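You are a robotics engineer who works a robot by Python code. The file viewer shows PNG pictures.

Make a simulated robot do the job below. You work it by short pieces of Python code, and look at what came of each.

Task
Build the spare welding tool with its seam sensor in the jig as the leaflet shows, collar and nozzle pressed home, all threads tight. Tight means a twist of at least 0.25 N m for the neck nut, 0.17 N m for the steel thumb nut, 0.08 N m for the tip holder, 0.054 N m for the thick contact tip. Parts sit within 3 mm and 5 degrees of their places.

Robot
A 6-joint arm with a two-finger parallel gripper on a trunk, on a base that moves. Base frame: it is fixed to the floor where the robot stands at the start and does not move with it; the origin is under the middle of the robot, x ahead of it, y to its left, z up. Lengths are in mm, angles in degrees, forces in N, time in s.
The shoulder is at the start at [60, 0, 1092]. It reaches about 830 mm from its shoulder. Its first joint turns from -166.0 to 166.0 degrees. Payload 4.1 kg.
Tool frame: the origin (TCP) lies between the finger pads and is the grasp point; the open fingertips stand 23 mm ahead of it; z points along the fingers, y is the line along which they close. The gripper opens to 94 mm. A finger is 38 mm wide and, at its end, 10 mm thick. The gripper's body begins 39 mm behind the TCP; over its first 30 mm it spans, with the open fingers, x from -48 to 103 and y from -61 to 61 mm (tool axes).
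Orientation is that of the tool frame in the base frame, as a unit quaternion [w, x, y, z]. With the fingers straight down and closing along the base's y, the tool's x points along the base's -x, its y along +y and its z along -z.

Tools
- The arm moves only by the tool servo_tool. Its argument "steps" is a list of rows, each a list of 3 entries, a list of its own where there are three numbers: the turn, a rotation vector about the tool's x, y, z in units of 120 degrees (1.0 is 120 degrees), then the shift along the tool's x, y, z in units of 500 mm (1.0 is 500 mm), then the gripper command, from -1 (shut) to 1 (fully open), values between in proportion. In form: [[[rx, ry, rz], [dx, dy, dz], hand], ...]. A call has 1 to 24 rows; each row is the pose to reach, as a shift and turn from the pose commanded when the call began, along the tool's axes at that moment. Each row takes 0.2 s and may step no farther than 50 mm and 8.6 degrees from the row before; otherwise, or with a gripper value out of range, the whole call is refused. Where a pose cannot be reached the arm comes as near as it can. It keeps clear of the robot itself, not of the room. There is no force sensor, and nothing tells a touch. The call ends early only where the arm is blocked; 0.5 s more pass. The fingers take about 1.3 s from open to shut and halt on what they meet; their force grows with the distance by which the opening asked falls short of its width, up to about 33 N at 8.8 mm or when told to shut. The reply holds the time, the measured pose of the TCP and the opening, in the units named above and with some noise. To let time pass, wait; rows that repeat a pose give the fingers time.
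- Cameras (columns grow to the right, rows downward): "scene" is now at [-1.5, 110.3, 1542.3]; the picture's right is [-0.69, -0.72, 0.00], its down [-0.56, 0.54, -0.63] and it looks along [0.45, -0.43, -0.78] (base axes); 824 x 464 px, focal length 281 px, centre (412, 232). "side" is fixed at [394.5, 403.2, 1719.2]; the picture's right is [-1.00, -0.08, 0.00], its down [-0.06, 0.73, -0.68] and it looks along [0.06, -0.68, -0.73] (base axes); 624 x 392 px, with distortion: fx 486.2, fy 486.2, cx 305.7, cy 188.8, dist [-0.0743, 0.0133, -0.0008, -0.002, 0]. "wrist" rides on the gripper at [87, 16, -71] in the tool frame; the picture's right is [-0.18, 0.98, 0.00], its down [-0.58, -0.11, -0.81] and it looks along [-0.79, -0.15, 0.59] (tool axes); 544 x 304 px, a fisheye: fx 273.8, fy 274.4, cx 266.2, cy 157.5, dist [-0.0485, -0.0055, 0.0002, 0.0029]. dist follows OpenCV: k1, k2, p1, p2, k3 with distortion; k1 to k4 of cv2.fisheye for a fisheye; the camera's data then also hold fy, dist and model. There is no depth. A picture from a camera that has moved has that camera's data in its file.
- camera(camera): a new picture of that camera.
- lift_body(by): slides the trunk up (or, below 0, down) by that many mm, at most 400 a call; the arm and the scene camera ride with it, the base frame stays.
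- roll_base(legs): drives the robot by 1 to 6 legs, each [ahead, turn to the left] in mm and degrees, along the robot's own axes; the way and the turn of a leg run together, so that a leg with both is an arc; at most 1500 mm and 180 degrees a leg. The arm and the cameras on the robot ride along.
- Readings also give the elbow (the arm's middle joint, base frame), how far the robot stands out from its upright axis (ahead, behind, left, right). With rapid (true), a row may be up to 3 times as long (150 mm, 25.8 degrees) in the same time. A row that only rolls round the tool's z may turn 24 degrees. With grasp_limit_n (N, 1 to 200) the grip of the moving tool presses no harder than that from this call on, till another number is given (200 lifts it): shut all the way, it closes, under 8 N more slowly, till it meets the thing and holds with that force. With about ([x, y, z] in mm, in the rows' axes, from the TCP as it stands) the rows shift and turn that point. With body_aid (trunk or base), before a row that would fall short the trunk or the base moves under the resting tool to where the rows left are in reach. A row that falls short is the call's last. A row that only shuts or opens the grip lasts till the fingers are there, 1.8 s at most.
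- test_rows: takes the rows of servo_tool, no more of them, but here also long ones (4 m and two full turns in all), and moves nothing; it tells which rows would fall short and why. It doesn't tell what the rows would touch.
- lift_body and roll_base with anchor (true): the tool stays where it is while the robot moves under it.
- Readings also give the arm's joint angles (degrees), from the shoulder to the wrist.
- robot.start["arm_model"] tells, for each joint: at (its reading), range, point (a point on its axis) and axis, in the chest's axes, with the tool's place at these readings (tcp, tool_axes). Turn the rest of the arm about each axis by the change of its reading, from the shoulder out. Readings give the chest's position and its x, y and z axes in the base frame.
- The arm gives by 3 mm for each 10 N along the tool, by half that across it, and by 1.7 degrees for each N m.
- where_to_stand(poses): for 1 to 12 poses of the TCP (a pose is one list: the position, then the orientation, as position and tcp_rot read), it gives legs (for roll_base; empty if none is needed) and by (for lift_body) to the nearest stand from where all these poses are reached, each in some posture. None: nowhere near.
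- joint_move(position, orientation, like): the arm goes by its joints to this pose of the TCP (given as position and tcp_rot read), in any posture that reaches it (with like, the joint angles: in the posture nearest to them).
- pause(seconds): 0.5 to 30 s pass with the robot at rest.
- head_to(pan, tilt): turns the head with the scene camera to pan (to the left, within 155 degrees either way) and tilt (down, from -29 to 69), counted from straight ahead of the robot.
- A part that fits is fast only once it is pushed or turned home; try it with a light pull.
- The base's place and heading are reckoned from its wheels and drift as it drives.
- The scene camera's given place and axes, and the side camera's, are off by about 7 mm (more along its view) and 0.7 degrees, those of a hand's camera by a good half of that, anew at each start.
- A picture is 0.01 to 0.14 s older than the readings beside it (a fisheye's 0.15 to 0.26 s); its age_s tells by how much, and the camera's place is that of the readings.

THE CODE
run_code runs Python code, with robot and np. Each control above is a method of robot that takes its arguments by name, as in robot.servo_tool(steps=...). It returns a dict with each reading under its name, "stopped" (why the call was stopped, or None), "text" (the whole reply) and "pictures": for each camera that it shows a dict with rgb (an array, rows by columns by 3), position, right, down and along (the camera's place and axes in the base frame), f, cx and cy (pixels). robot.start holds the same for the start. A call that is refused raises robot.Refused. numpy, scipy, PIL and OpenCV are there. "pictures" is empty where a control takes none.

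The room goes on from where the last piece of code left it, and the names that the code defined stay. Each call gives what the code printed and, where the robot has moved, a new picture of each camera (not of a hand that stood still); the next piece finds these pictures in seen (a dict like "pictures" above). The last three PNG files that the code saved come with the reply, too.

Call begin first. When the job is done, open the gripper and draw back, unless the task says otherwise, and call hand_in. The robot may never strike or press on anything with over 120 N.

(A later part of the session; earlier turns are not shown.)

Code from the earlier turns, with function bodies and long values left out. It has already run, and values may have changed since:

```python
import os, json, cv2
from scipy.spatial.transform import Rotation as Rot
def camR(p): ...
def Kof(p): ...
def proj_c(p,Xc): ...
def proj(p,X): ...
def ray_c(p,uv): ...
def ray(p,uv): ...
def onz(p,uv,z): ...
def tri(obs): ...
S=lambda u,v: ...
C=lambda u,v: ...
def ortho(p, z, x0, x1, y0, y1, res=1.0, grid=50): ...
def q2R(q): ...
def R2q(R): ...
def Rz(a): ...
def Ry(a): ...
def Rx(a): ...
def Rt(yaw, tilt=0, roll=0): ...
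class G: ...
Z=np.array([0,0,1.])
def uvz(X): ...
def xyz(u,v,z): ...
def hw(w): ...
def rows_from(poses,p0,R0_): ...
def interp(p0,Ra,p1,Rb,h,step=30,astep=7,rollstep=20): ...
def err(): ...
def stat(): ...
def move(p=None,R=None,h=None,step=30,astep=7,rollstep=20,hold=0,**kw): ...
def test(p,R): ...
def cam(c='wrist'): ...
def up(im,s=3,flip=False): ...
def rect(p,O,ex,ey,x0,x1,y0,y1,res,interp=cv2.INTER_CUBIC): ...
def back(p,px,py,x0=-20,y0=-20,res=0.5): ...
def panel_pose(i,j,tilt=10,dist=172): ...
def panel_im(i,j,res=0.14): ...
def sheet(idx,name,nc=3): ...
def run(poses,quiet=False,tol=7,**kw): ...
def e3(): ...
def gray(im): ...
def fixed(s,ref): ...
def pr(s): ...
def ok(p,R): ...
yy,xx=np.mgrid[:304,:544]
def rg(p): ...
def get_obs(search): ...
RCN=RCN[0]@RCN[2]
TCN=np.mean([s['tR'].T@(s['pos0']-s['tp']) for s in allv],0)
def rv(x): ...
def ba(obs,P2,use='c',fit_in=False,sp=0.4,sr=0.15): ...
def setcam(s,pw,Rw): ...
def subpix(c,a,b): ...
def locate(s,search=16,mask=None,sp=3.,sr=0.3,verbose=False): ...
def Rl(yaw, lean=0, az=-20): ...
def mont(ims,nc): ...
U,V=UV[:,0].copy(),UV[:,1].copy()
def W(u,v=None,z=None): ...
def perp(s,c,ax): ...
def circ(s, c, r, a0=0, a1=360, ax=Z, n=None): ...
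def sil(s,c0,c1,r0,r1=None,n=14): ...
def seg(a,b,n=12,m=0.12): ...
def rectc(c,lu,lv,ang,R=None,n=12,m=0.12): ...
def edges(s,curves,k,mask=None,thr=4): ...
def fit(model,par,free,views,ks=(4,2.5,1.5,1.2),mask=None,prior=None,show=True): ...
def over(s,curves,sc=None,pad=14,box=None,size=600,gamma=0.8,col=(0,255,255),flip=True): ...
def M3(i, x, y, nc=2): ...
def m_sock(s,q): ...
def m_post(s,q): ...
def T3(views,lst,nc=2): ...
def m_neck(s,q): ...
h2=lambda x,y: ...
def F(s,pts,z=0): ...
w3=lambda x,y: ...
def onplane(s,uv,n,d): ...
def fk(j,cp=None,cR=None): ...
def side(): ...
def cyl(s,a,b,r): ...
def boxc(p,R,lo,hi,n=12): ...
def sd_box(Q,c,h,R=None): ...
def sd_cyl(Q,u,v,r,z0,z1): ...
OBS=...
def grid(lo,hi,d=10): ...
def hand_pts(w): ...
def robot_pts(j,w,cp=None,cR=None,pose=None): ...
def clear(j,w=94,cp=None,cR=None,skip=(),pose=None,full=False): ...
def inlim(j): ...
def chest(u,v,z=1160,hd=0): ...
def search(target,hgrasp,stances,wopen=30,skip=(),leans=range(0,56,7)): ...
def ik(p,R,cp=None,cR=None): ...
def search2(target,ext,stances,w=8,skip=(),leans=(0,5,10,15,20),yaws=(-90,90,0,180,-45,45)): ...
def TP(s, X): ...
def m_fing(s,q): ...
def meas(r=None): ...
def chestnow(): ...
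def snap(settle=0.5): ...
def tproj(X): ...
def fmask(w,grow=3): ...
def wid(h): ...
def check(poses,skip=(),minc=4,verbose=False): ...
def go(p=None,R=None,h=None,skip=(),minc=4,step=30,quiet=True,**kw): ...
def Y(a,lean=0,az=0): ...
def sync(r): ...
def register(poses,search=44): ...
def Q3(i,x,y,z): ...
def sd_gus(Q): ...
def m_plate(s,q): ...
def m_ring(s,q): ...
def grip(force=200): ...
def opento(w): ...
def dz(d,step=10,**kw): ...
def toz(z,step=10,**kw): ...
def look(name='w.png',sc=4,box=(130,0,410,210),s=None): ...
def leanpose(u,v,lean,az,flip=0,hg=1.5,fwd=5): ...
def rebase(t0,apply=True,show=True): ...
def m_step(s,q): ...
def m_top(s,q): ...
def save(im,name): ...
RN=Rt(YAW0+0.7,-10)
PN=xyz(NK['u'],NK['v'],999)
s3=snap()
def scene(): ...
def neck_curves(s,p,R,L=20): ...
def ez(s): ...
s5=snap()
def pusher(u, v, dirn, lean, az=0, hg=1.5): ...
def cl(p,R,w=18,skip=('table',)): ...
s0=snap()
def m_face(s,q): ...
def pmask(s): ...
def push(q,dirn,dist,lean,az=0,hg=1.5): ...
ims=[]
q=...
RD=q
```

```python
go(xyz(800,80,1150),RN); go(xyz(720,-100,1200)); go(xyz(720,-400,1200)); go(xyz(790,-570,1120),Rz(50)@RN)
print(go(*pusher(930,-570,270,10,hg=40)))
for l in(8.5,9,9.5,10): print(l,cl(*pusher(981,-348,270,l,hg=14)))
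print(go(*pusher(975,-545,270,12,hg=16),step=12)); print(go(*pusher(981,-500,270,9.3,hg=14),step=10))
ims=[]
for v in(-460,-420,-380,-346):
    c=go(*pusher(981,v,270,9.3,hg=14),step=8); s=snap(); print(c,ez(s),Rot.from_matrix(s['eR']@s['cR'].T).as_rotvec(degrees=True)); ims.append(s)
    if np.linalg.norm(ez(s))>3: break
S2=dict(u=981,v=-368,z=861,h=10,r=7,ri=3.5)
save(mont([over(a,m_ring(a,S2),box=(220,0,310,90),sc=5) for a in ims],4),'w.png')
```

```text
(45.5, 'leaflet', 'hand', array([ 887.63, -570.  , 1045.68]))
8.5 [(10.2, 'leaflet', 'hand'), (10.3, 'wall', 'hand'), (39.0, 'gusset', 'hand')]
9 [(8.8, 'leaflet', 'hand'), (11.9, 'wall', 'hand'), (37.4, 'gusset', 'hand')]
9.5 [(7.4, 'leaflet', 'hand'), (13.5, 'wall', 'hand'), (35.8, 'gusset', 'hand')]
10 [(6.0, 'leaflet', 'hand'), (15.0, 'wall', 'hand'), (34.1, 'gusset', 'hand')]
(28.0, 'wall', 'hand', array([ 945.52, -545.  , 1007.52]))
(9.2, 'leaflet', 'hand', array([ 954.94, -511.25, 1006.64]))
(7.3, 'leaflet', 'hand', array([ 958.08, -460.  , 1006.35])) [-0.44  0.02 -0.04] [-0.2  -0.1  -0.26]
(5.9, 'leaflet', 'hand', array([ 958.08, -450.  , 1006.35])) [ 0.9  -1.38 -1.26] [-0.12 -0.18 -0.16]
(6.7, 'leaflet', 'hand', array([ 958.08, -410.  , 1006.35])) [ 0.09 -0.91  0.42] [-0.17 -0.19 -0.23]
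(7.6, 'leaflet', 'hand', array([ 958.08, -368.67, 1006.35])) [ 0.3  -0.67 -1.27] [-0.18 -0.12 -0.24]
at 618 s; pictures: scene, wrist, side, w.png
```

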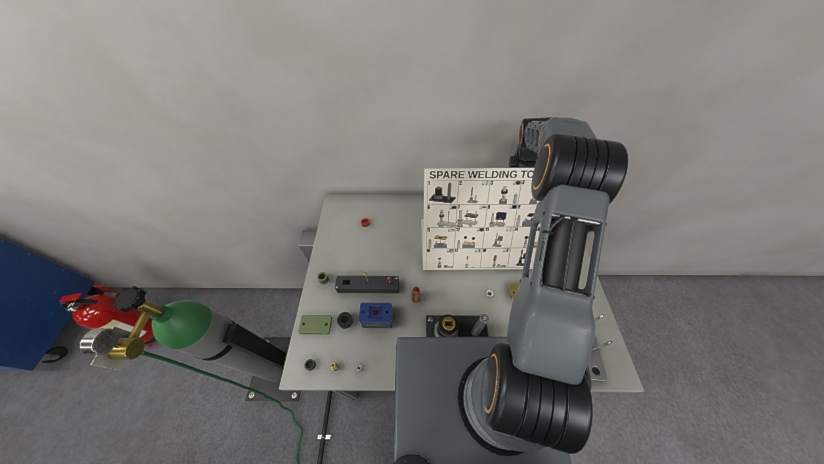

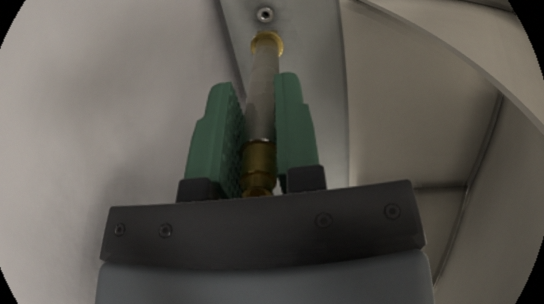

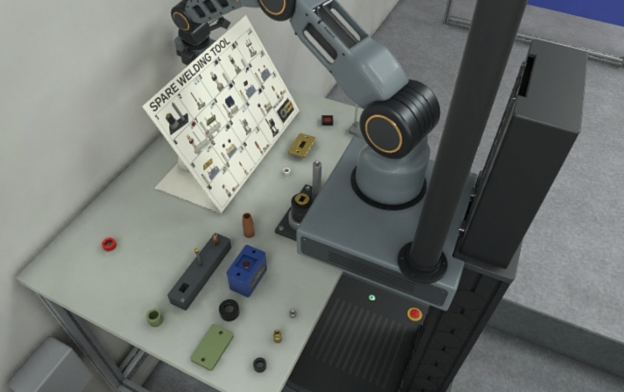

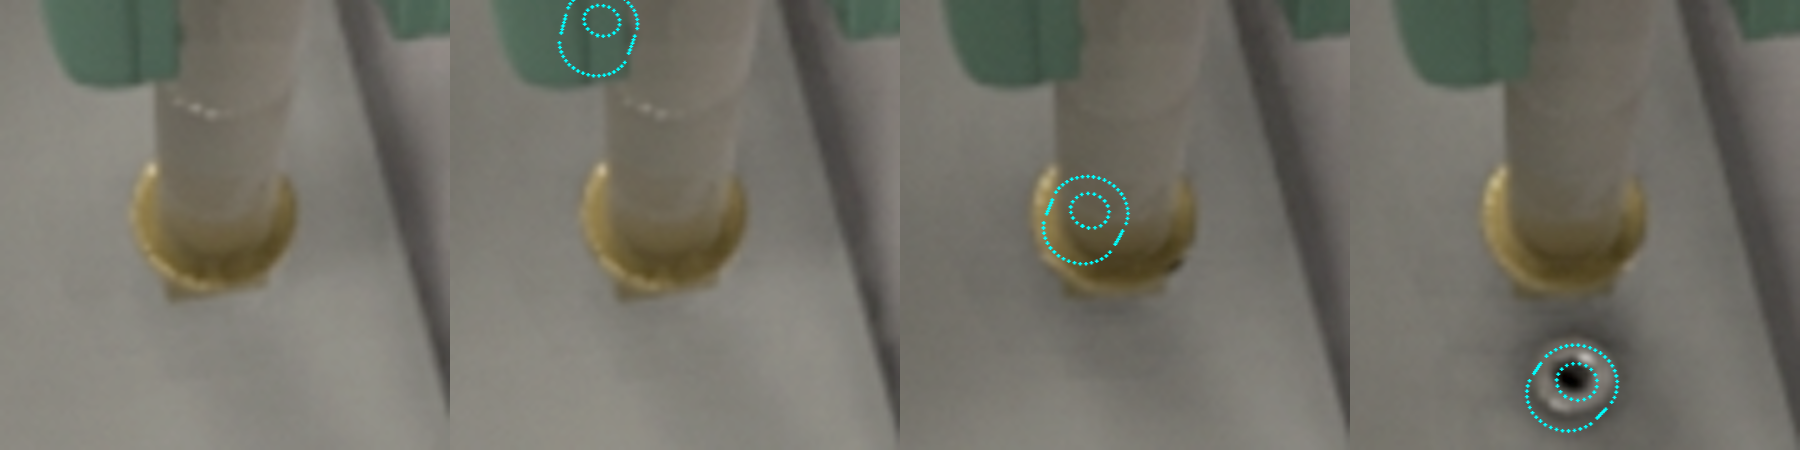

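```python
def darkhole(s,q,rad=7):
    uv=proj(s,W(q['u'],q['v'],q['z']))[0]; g=cv2.GaussianBlur(gray(s['rgb']),(0,0),1.0); d=cv2.GaussianBlur(gray(s['rgb']),(0,0),3.0)-g
    d[np.hypot(xx-uv[0],yy-uv[1])>rad]=-99; d[pmask(s)['mask']==0]=-99
    a,b=np.unravel_index(d.argmax(),d.shape); w=np.clip(d[a-3:a+4,b-3:b+4]-0.4*d[a,b],0,None)
    c=np.array([(w*xx[a-3:a+4,b-3:b+4]).sum(),(w*yy[a-3:a+4,b-3:b+4]).sum()])/w.sum(); X=uvz(onz(s,c,q['z'])); print('hole',X,round(d[a,b],1)); return dict(q,u=X[0],v=X[1])
def push2(q,dirn,dist,lean,az=0,hg=1.3):
    d=np.array([np.cos(np.radians(dirn)),np.sin(np.radians(dirn))]); c=np.array([q['u'],q['v']])
    a=c-d*(q['r']+5.75+2.5); go(*pusher(*a,dirn,lean,az,hg),step=5,skip=('table',),minc=6)
    b=c+d*dist-d*(q['r']+5.75); cc=go(*pusher(*b,dirn,lean,az,hg),step=4,skip=('table',),minc=6)
    go(*pusher(*(b-d*4),dirn,lean,az,hg),step=5,skip=('table',),minc=6)
    s=snap(); g=c+d*dist; q=darkhole(s,dict(q,u=g[0],v=g[1])); print('   ',cc[:3],ez(s)); ims.append(over(s,m_face(s,q),box=(237,0,297,60),sc=7)); return q
q=darkhole(ims[-1],dict(S2,z=860)); ims=[]
go(*pusher(981,-346,270,9.5),step=4,skip=('table',))
for dist in(10,20,25,25): q=push2(q,270,dist,9.5)
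save(mont(ims,4),'w.png')
```

```text
hole [ 980.39 -366.82  860.  ] 45.7
hole [ 979.71 -377.77  860.  ] 38.0
    (12.9, 'leaflet', 'hand') [ 0.35 -1.49 -0.17]
hole [ 978.16 -399.42  860.  ] 38.5
    (11.9, 'leaflet', 'hand') [-1.19 -2.7   0.09]
hole [ 977.2  -424.62  860.  ] 41.1
    (10.0, 'leaflet', 'hand') [-0.69 -1.2   0.38]
hole [ 976.38 -450.08  860.  ] 40.7
    (8.7, 'leaflet', 'hand') [-0.3  -1.79 -0.01]
at 632 s; pictures: scene, wrist, side, w.png
```

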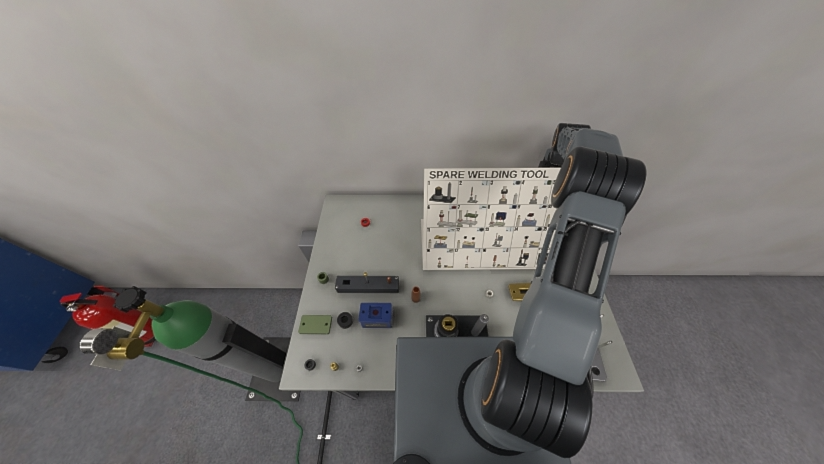

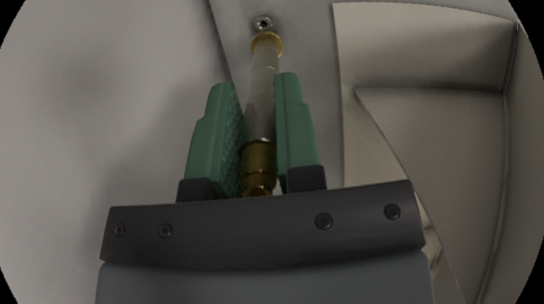

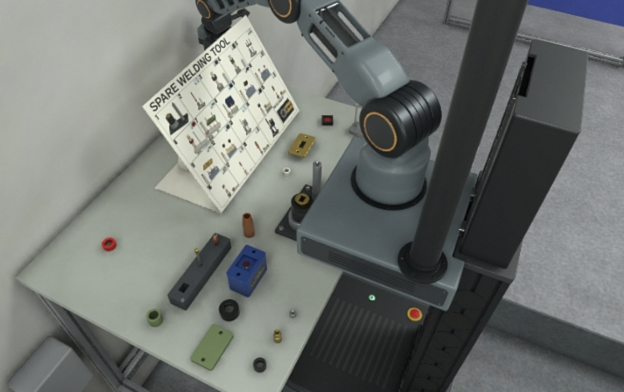

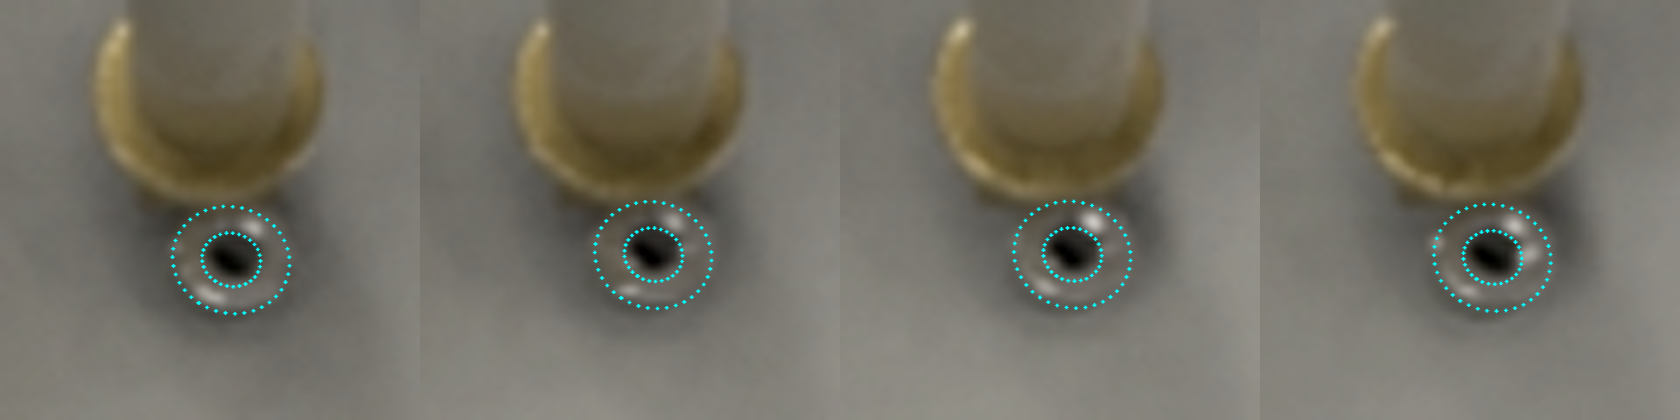

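```python
ims=[]
def bestlean(q,dirn,dist):
    d=np.array([np.cos(np.radians(dirn)),np.sin(np.radians(dirn))]); c=np.array([q['u'],q['v']]); out=[]
    for l in np.arange(7,21,1.):
        for az in(0,20,40):
            cs=[cl(*pusher(*(c+d*t-d*13),dirn,l,az)) for t in(-2.5,dist)]
            if None not in cs: out.append((min(min(x[0][0] for x in cs),18)-0.15*l,l,az))
    return max(out)
for d,dist in[(270,22),(270,20),(252,10),(234,10),(216,10),(198,12),(186,20),(182,15)]:
    b=bestlean(q,d,dist); print(d,b); q=push2(q,d,dist,b[1],b[2])
S2=q; save(mont(ims,4),'w.png')
```

```text
270 (np.float64(11.7), np.float64(10.0), 40)
hole [ 975.95 -474.26  860.  ] 43.8
    (13.1, 'wall', 'hand') [ 0.38 -1.42 -0.41]
270 (np.float64(12.1), np.float64(10.0), 40)
hole [ 974.05 -497.25  860.  ] 38.0
    (13.6, 'wall', 'hand') [-0.16 -2.65 -0.68]
252 (np.float64(11.95), np.float64(17.0), 40)
hole [ 968.71 -509.91  860.  ] 31.2
    (15.5, 'leaflet', 'hand') [ 0.5  -1.66 -0.61]
234 (np.float64(13.3), np.float64(20.0), 40)
hole [ 958.75 -520.79  860.  ] 35.4
    (20.2, 'wall', 'hand') [-0.2  -1.65 -0.78]
216 (np.float64(15.75), np.float64(15.0), 20)
hole [ 946.34 -528.37  860.  ] 36.9
    (22.4, 'leaflet', 'hand') [-0.5  -1.18 -0.49]
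198 (np.float64(15.9), np.float64(14.0), 20)
hole [ 932.05 -532.07  860.  ] 31.8
    (28.5, 'leaflet', 'hand') [-0.81 -1.74 -0.58]
186 (np.float64(16.05), np.float64(13.0), 20)
hole [ 910.02 -531.96  860.  ] 38.6
    (29.6, 'leaflet', 'hand') [-2.   -0.98  1.02]
182 (np.float64(16.8), np.float64(8.0), 20)
hole [ 894.6  -531.33  860.  ] 37.6
    (21.4, 'leaflet', 'hand') [-0.25 -1.91  1.16]
at 659 s; pictures: scene, wrist, side, w.png
```

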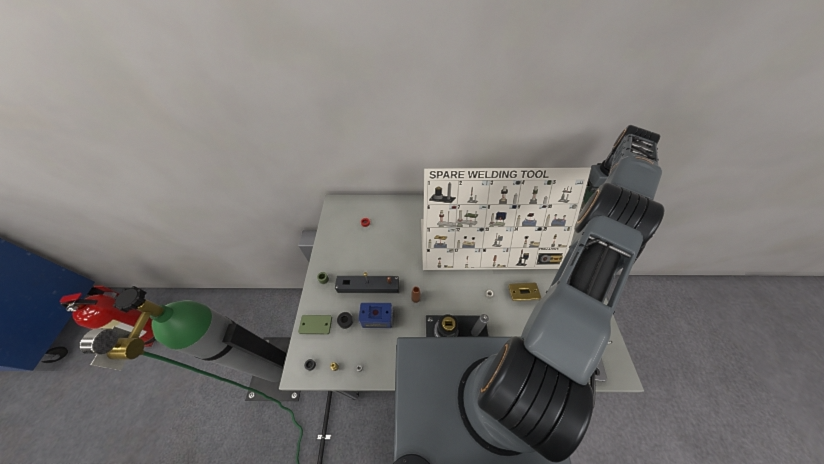

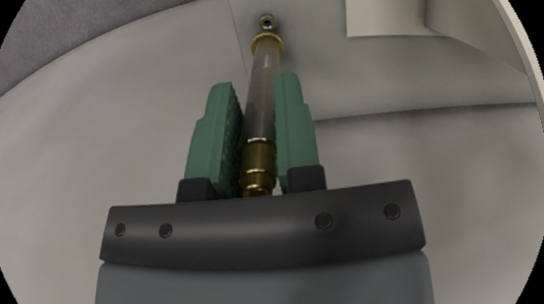

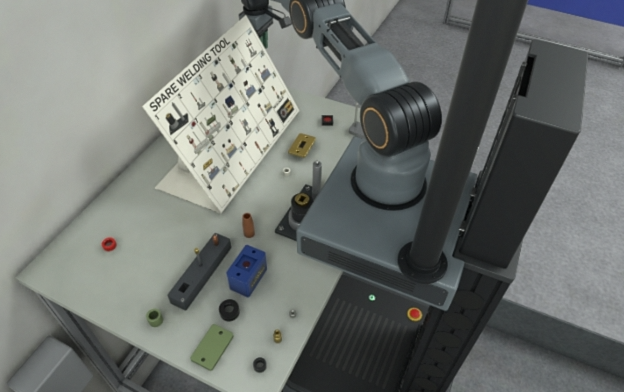

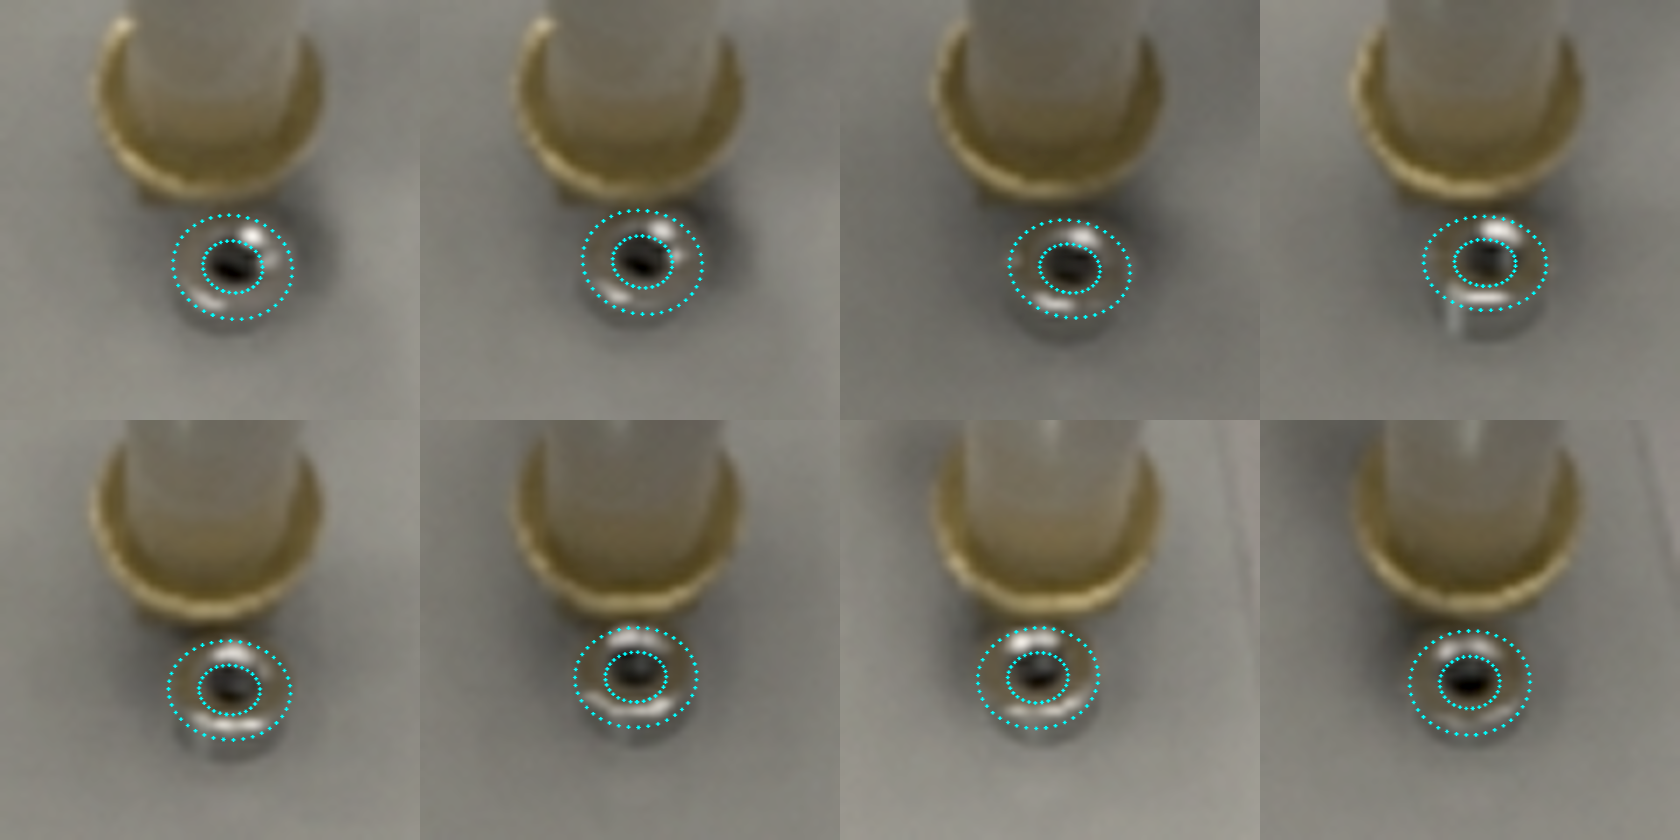

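```python
go(G.p+Z*30-V*8,step=8,skip=('table',)); go(xyz(800,-570,1130),RN); go(xyz(720,-400,1200)); go(xyz(720,-100,1200)); go(PN+Z*150)
rebase(505)
go(PN+Z*37,skip=('rack',)); s=snap(); print(ez(s))
ims=[over(s3,[],box=(225,0,315,70),sc=6),over(s,[],box=(225,0,315,70),sc=6)]
for d in(24,21,19):
    toz(PN[2]+d,4); s=snap(); print(d,ez(s))
ims.append(over(s,[],box=(225,0,315,70),sc=6)); save(mont(ims,3),'w.png')
```

```text
rebase n 122 shift [-0.01 -0.73 -0.22] rot [ 0.   -0.01 -0.03] res sd [0.72 0.81 0.89]
[-0.43  0.48  0.02]
24 [-1.    0.53  1.89]
21 [-0.87  1.08  3.53]
19 [-0.85  1.33  5.53]
at 673 s; pictures: scene, wrist, side, w.png
```

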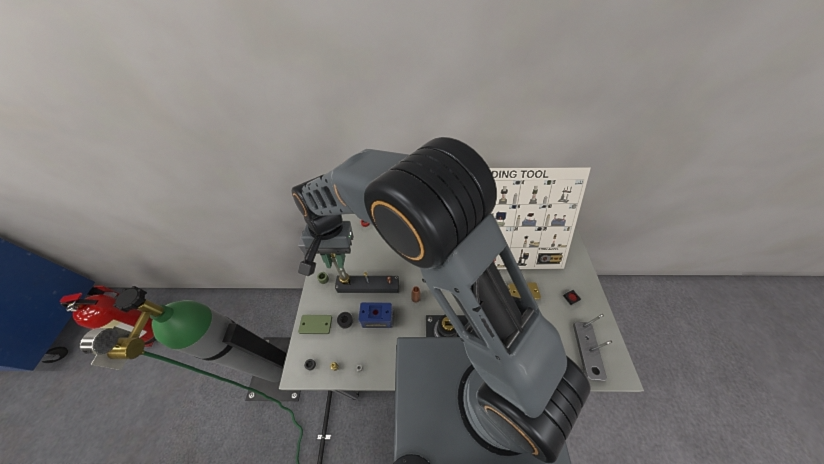

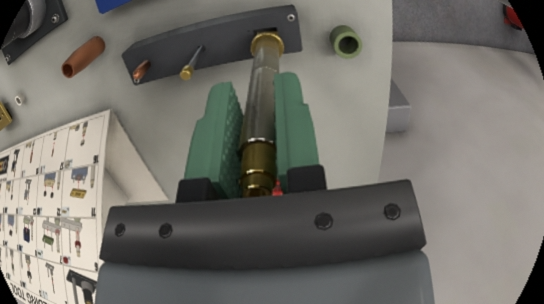

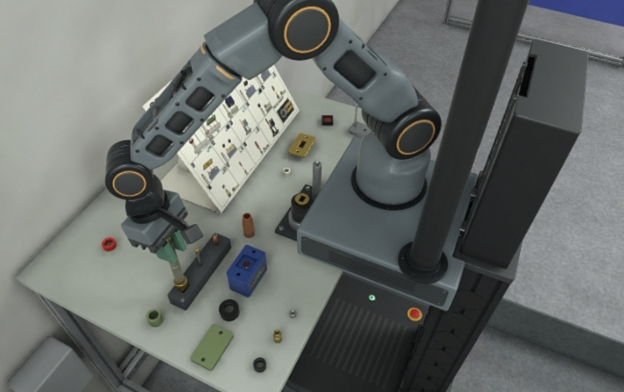

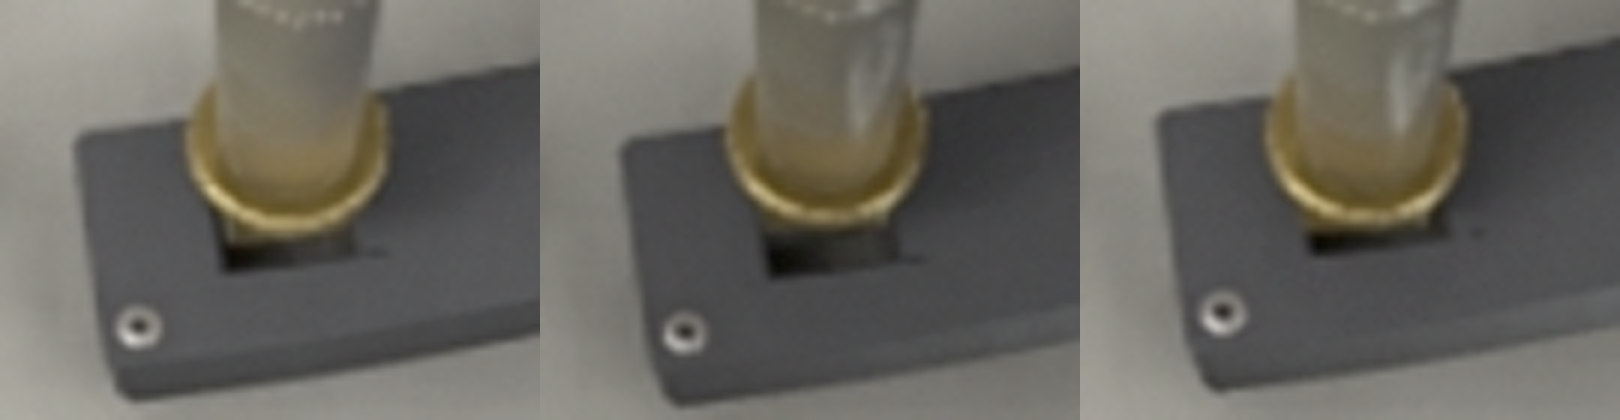

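```python
toz(PN[2]+29,4); s=snap(); print(ez(s))
def m_held(s,q):
    ax=Ry(q['b'])@Rx(q['a'])@np.array([0,0,1.]); o=np.array([q['x'],q['y'],0]); a=lambda t:TP(s,o+ax*(t+q['d'])); aw=a(1)-a(0)
    return [circ(s,a(116.5),13,-110,110,ax=-aw),circ(s,a(-5.3),7,-60,60,ax=-aw),circ(s,a(-19),7,-60,60,ax=-aw)]+sil(s,a(60),a(108),9,n=14)
q0=dict(a=0,b=-10,x=0,y=0,d=0); qs=[]
for a in(G.neckref,s3,s5,s): qs.append(fit(m_held,q0,'a b x d',[a],ks=(3,2,1.2),prior=dict(x=2)))
save(mont([over(a,m_held(a,q),box=(225,15,305,200),sc=5.5) for a,q in zip((G.neckref,s3,s5,s),[qs[0]]*4)],4),'w.png')
```

```text
[-0.2   0.82  0.44]
a=-0.15(0.04) b=-9.83(0.17) x=-0.41(0.48) d=-0.18(0.47) | n 58/85 med 0.13 px
a=-0.11(0.05) b=-9.45(0.19) x=-0.97(0.55) d=0.40(0.52) | n 58/85 med 0.15 px
a=0.22(0.06) b=-10.34(0.21) x=-1.31(0.60) d=0.47(0.60) | n 56/85 med 0.17 px
a=-0.05(0.05) b=-9.86(0.19) x=-1.52(0.54) d=1.81(0.55) | n 58/85 med 0.18 px
at 675 s; pictures: scene, wrist, side, w.png
```

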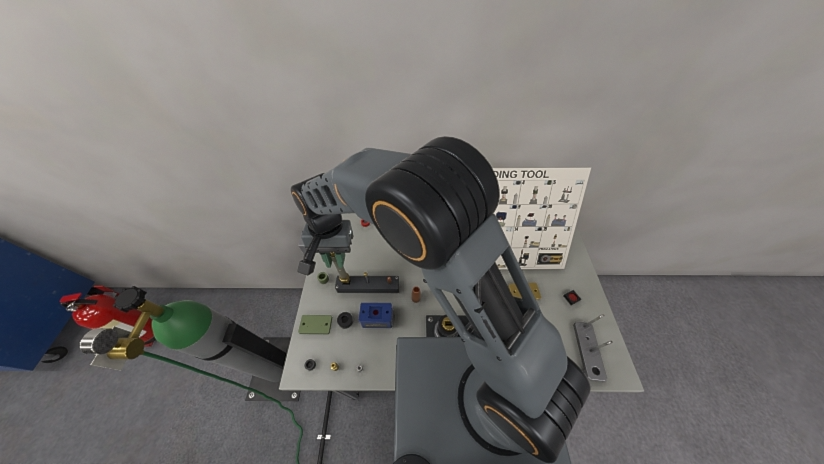

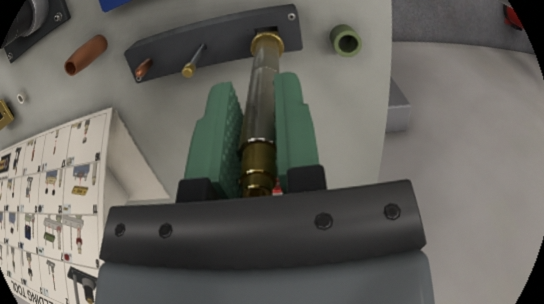

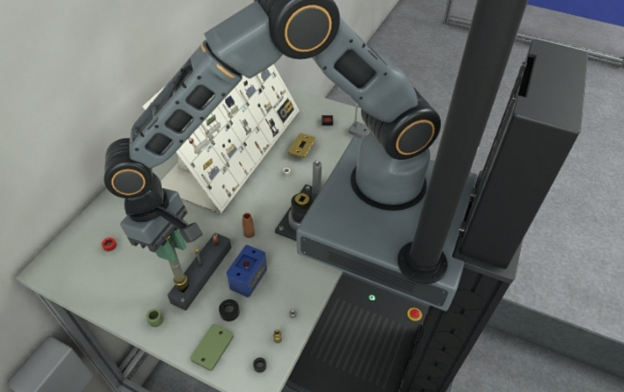

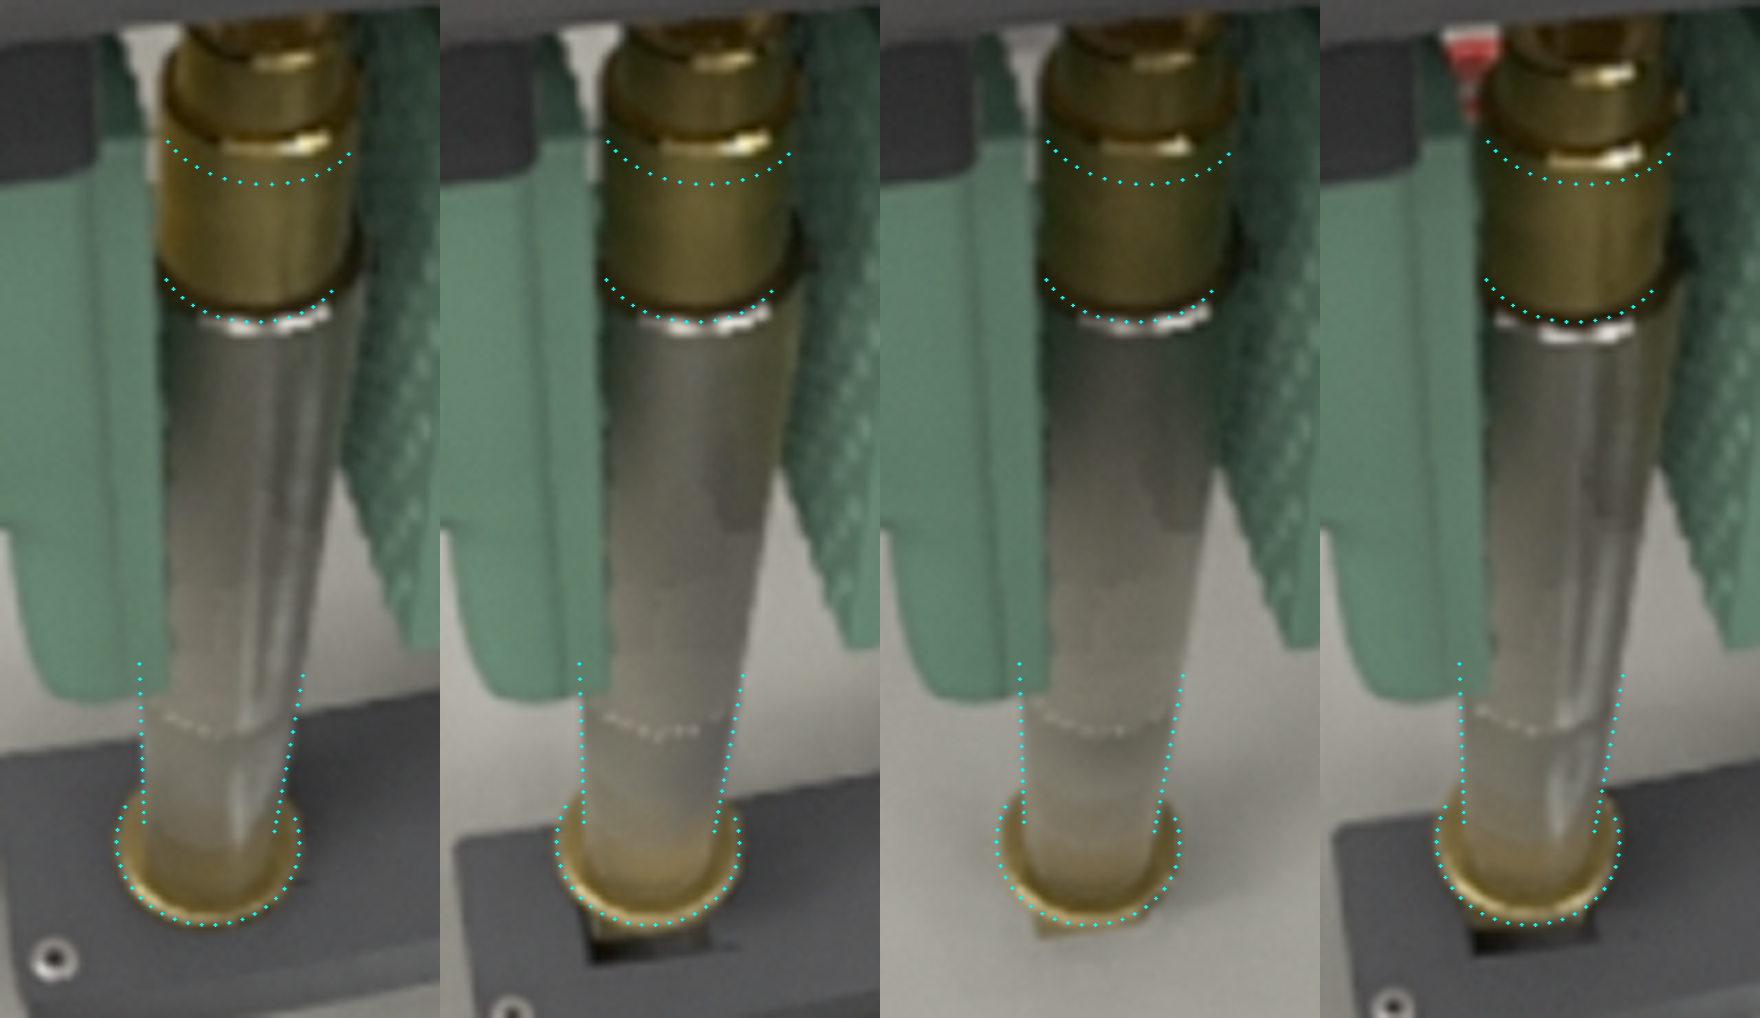

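```python
def footT(q): return np.array([q['x'],q['y'],0])+Ry(q['b'])@Rx(q['a'])@np.array([0,0,141.8+q['d']])
def readz():
    G.last=robot.pause(seconds=0.5); c=cam(); pos0=G.DR@c['position']+G.Dt; eR=G.DR@camR(c)@RCN.T
    return uvz((meas()[0]+pos0-eR@TCN)/2-G.p)
def descend(z,step=1.0,thr=1.5,base=None,verbose=True):
    base=readz()[2] if base is None else base; base=np.clip(base,-0.7,0.7); out=[]
    while G.p[2]>z+1e-6:
        toz(max(z,G.p[2]-step),tol=12); e=readz(); out.append((round(G.p[2],1),round(e[2]-base,1)))
        if e[2]-base>thr:
            if verbose: print('contact',out[-5:],'lat',e[:2],'-> z',round(G.p[2]+e[2],1))
            return G.p[2]+e[2]
    if verbose: print('free',out[-6:],'lat',e[:2])
    return None
d=RN@(footT(qs[0])-footT(qs[3])); print(uvz(d)); d[2]=0
move(G.p+d-V*0.4,quiet=True); c=descend(PN[2]+18,1.5)
s=snap(); save(over(s,[],box=(225,0,315,70),sc=7),'w.png')
```

```text
[-1.17  0.24  2.19]
free [(np.float64(1023.5), np.float64(-0.4)), (np.float64(1022.0), np.float64(-0.6)), (np.float64(1020.5), np.float64(1.3)), (np.float64(1019.0), np.float64(1.0)), (np.float64(1017.5), np.float64(-0.7)), (np.float64(1017.0), np.float64(-0.2))] lat [0.71 0.11]
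at 684 s; pictures: scene, wrist, side, w.png
```

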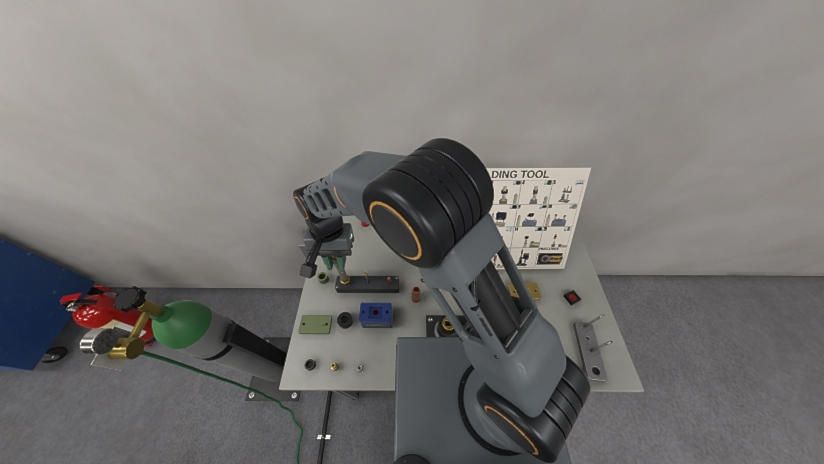

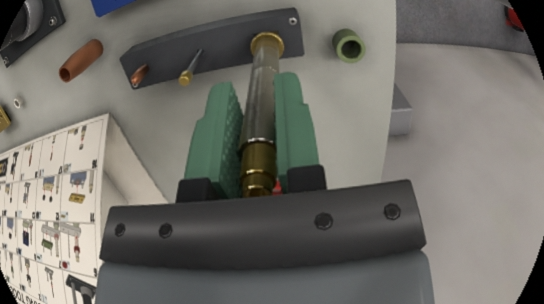

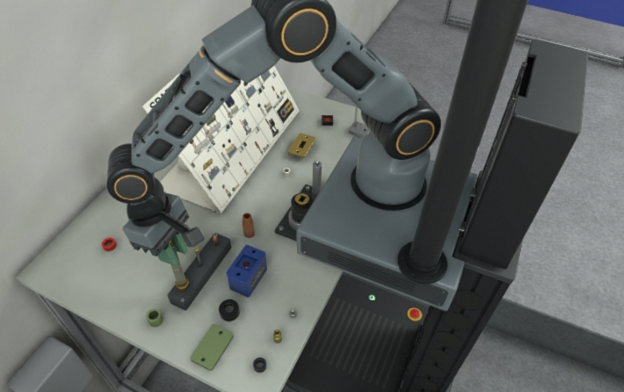

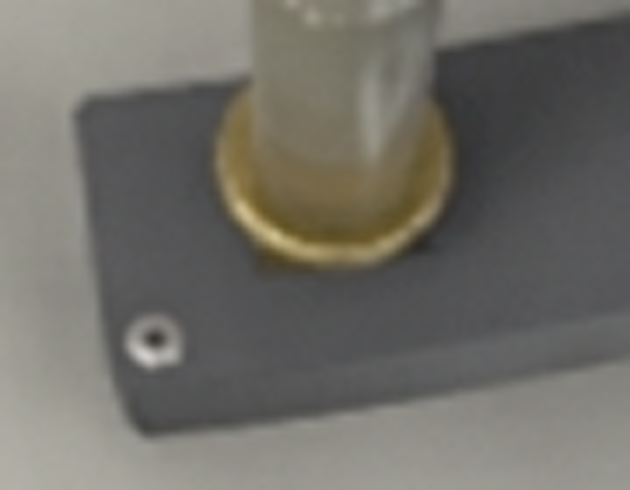

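```python
np.set_printoptions(legacy='1.25')
c=descend(PN[2]-1,2.0); 
if c: toz(c)
opento(40); G.held=None; dz(70); s0=snap()
OBS['neck']=lambda Q:sd_cyl(Q,664.5,168.6,10,879,1028)
go(xyz(760,150,1090),Y(0),h=hw(46)); go(xyz(RD['u'],RD['v'],1000)); go(xyz(RD['u'],RD['v'],905)); s=snap()
RD=fit(m_ring,dict(RD,r=15,ri=9,h=11,z=862),'u v z r ri',[s],ks=(4,2,1.5))
save(mont([over(s0,[],box=(190,0,350,160),sc=4),over(s,m_ring(s,RD),pad=25,size=640)],2),'w.png')
```

```text
contact [(1007.0, 0.1), (1005.0, 0.3), (1003.0, 0.9), (1001.0, 0.2), (999.0, 2.2)] lat [-0.25  0.92] -> z 1000.5
u=889.38(1.94) v=143.36(0.43) z=863.61(2.67) r=14.47(0.37) ri=9.29(0.22) | n 71/71 med 0.19 px
at 702 s; pictures: scene, wrist, side, w.png
```

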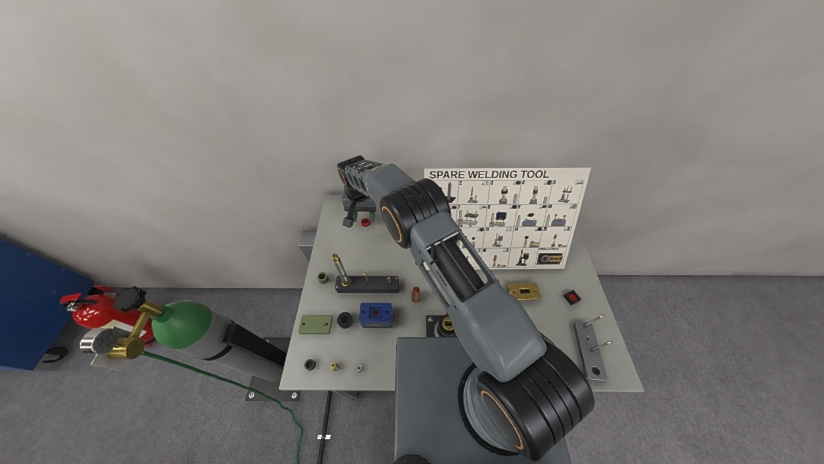

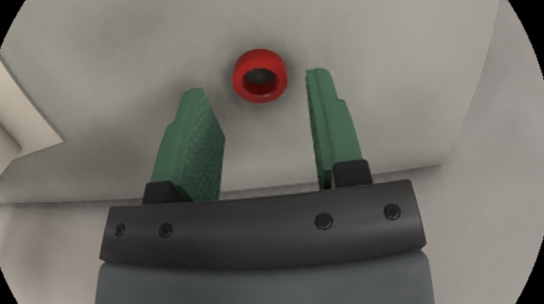

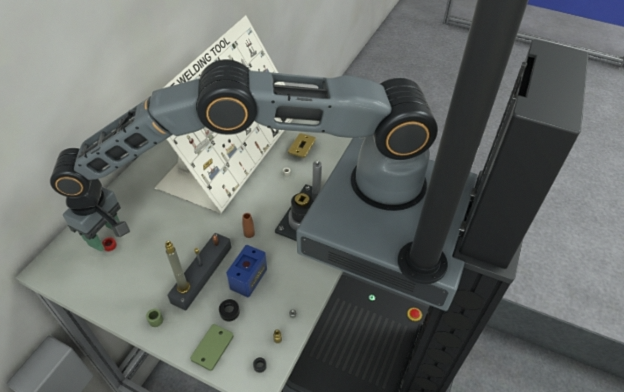

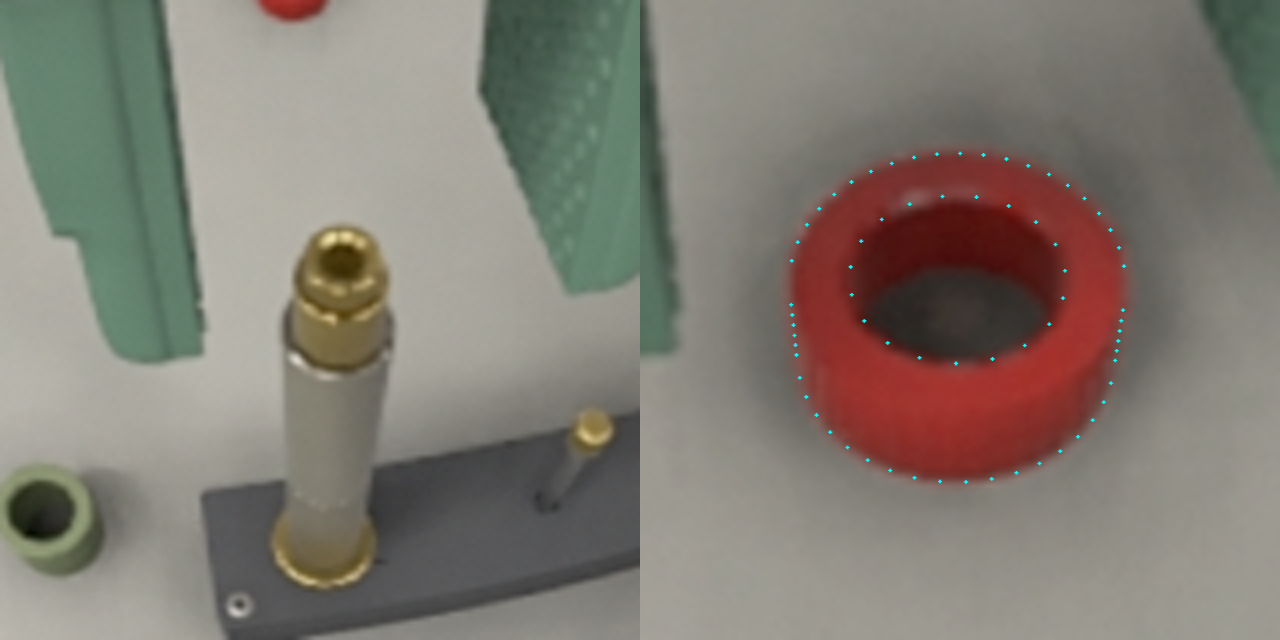

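```python
go(xyz(890,143.3,890),skip=('table',)); toz(876.5); grip(); dz(30); go(xyz(840,100,1000)); go(xyz(720,0,1100)); go(xyz(650,-150,1080),Y(-90))
print(go(xyz(650,-150,890))); toz(876.2,5); opento(44); dz(35); s0=snap(); go(xyz(650,-150,1080)); go(xyz(690,-380,1110),Y(0),h=hw(30)); go(xyz(760,-560,1030))
[print('  ',a) for a in search((895,-531),1.2,[(314,-184)],leans=(7,10,14,18,22),wopen=28)[:10]]
save(over(s0,[],box=(190,0,350,160),sc=4),'w.png')
```

```text
grip width 28.3 err [1.07 0.86 0.11]
(16.0, 'table', 'hand', array([ 650., -150.,  890.]))
   ((33.4, 'stand', 'hand'), (314, -184), 22, 20, 0, 57, 46)
   ((33.4, 'stand', 'hand'), (314, -184), 22, 20, 180, 57, 48)
   ((29.4, 'stand', 'hand'), (314, -184), 22, 30, 0, 53, 46)
   ((29.4, 'stand', 'hand'), (314, -184), 22, 30, 180, 53, 48)
   ((29.1, 'stand', 'hand'), (314, -184), 18, 30, 0, 51, 54)
   ((29.1, 'stand', 'hand'), (314, -184), 18, 30, 180, 51, 51)
   ((27.4, 'leaflet', 'forearm'), (314, -184), 22, 10, 0, 61, 46)
   ((27.4, 'leaflet', 'forearm'), (314, -184), 22, 10, 180, 61, 48)
   ((27.0, 'stand', 'hand'), (314, -184), 22, 40, 0, 48, 46)
   ((27.0, 'stand', 'hand'), (314, -184), 22, 40, 180, 48, 48)
at 724 s; pictures: scene, wrist, side, w.png
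```

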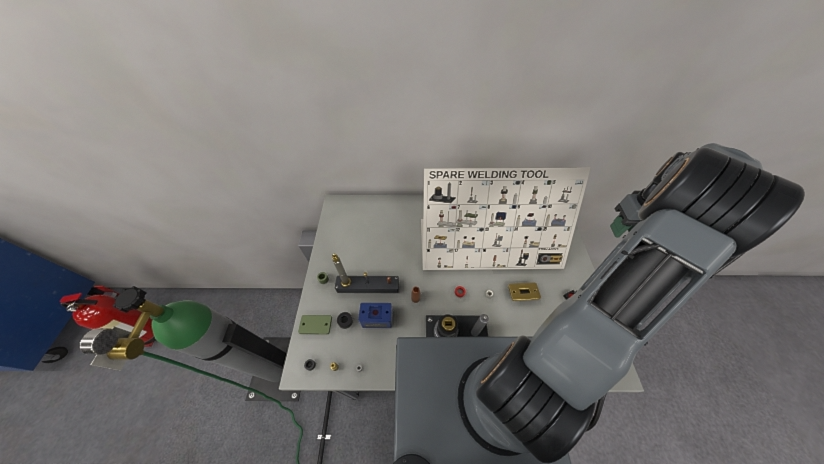

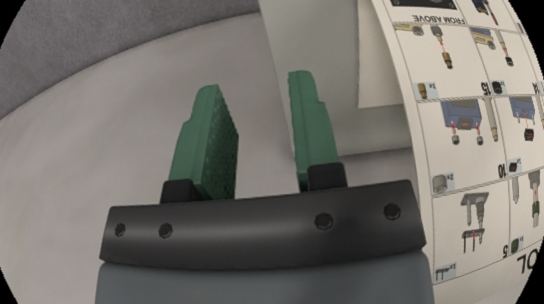

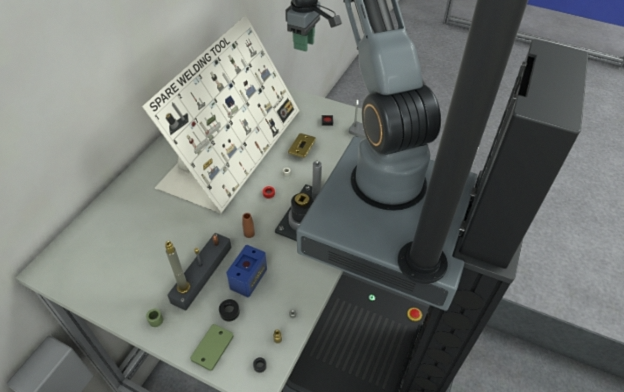

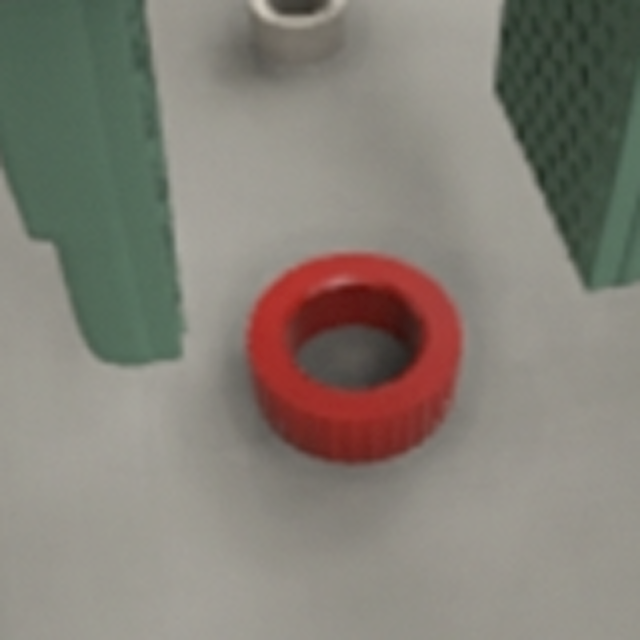

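```python
p,R=leanpose(894.6,-531.3,18,25,0,hg=1.5,fwd=8); pre=p-R[:,2]*30
print(go(pre+Z*30-V*10,R)); print(go(pre)); s=snap()
q=fit(m_ring,dict(u=894.6,v=-531.3,z=860.5,h=10,r=7,ri=3.5),'u v',[s],ks=(3,2,1.5)); save(over(s,m_ring(s,q),pad=35,size=800),'w.png')
```

```text
(21.6, 'leaflet', 'hand', array([ 833.65, -550.84,  978.16]))
(30.5, 'table', 'hand', array([ 888.88, -533.97,  909.28]))
u=893.80(0.12) v=-531.24(0.07) | n 54/71 med 0.41 px
at 727 s; pictures: scene, wrist, side, w.png
```

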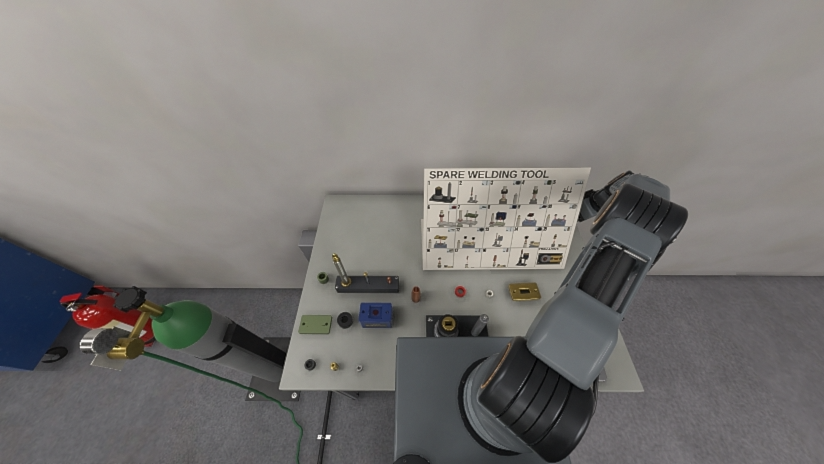

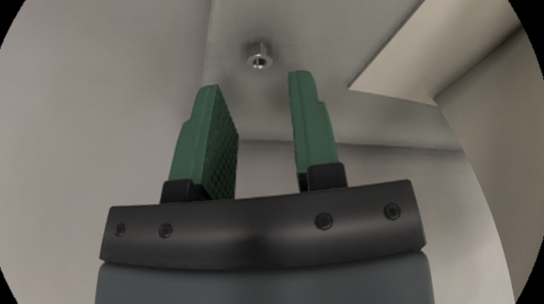

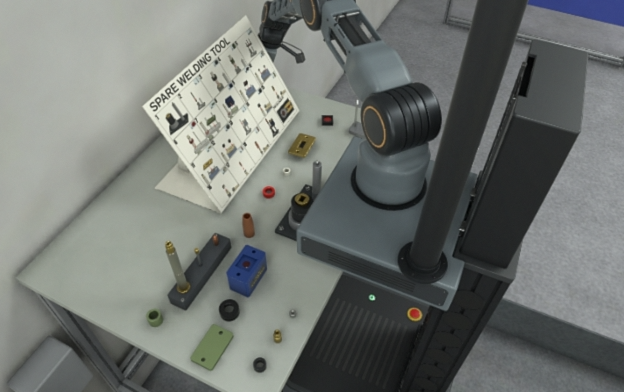

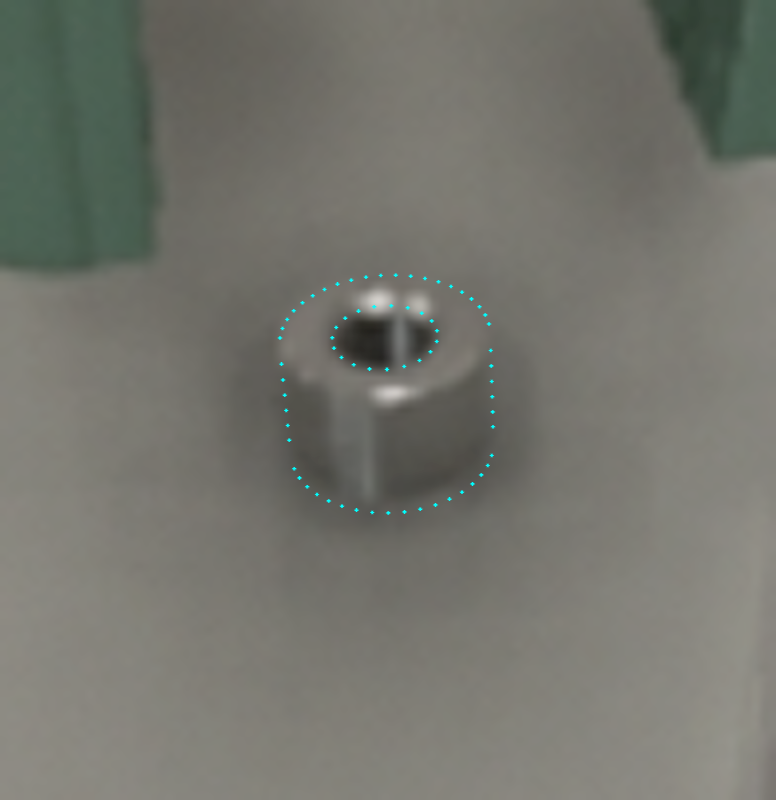

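```python
p,R=leanpose(q['u'],q['v'],18,25,0,hg=1.0,fwd=6); move(p,R,step=6,quiet=True); grip(); dz(25); s1=snap()
print(s1['w']); assert s1['w']>10
go(G.p+Z*60-U*30-V*25); go(xyz(720,-560,1040),Y(0,18,0))
p,R=leanpose(575,-372,18,-90,0,hg=1.0,fwd=6); go(xyz(620,-420,1060),Y(-60,18,-60)); go(p+Z*130,R); print(go(p+Z*14)); s2=snap(); move(p-Z*0.3,step=4,quiet=True); opento(28); dz(30); s3_=snap()
save(mont([over(a,[],box=(190,0,350,170),sc=4) for a in(s1,s2,s3_)],3),'w.png')
```

```text
grip width 12.7 err [-0.1  -1.16 -0.54]
12.7
Traceback (most recent call last):
  File "code81", line 5, in <module>
    p,R=leanpose(575,-372,18,-90,0,hg=1.0,fwd=6); go(xyz(620,-420,1060),Y(-60,18,-60)); go(p+Z*130,R); print(go(p+Z*14)); s2=snap(); move(p-Z*0.3,step=4,quiet=True); opento(28); dz(30); s3_=snap()
                                                                                        ~~^^^^^^^^^^^
  File "code40", line 38, in go
    if c[0]<minc: raise RuntimeError('path check: %s'%(c,))
                  ^^^^^^^^^^^^^^^^^^^^^^^^^^^^^^^^^^^^^^^^^
RuntimeError: path check: (-99, 'limit', array([ 587.86, -389.26, 1024.46]), array([ 37.76,   3.47,   0.  , 146.35, -37.03,  21.14,  78.37]))
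at 737 s; pictures: scene, wrist, side
```

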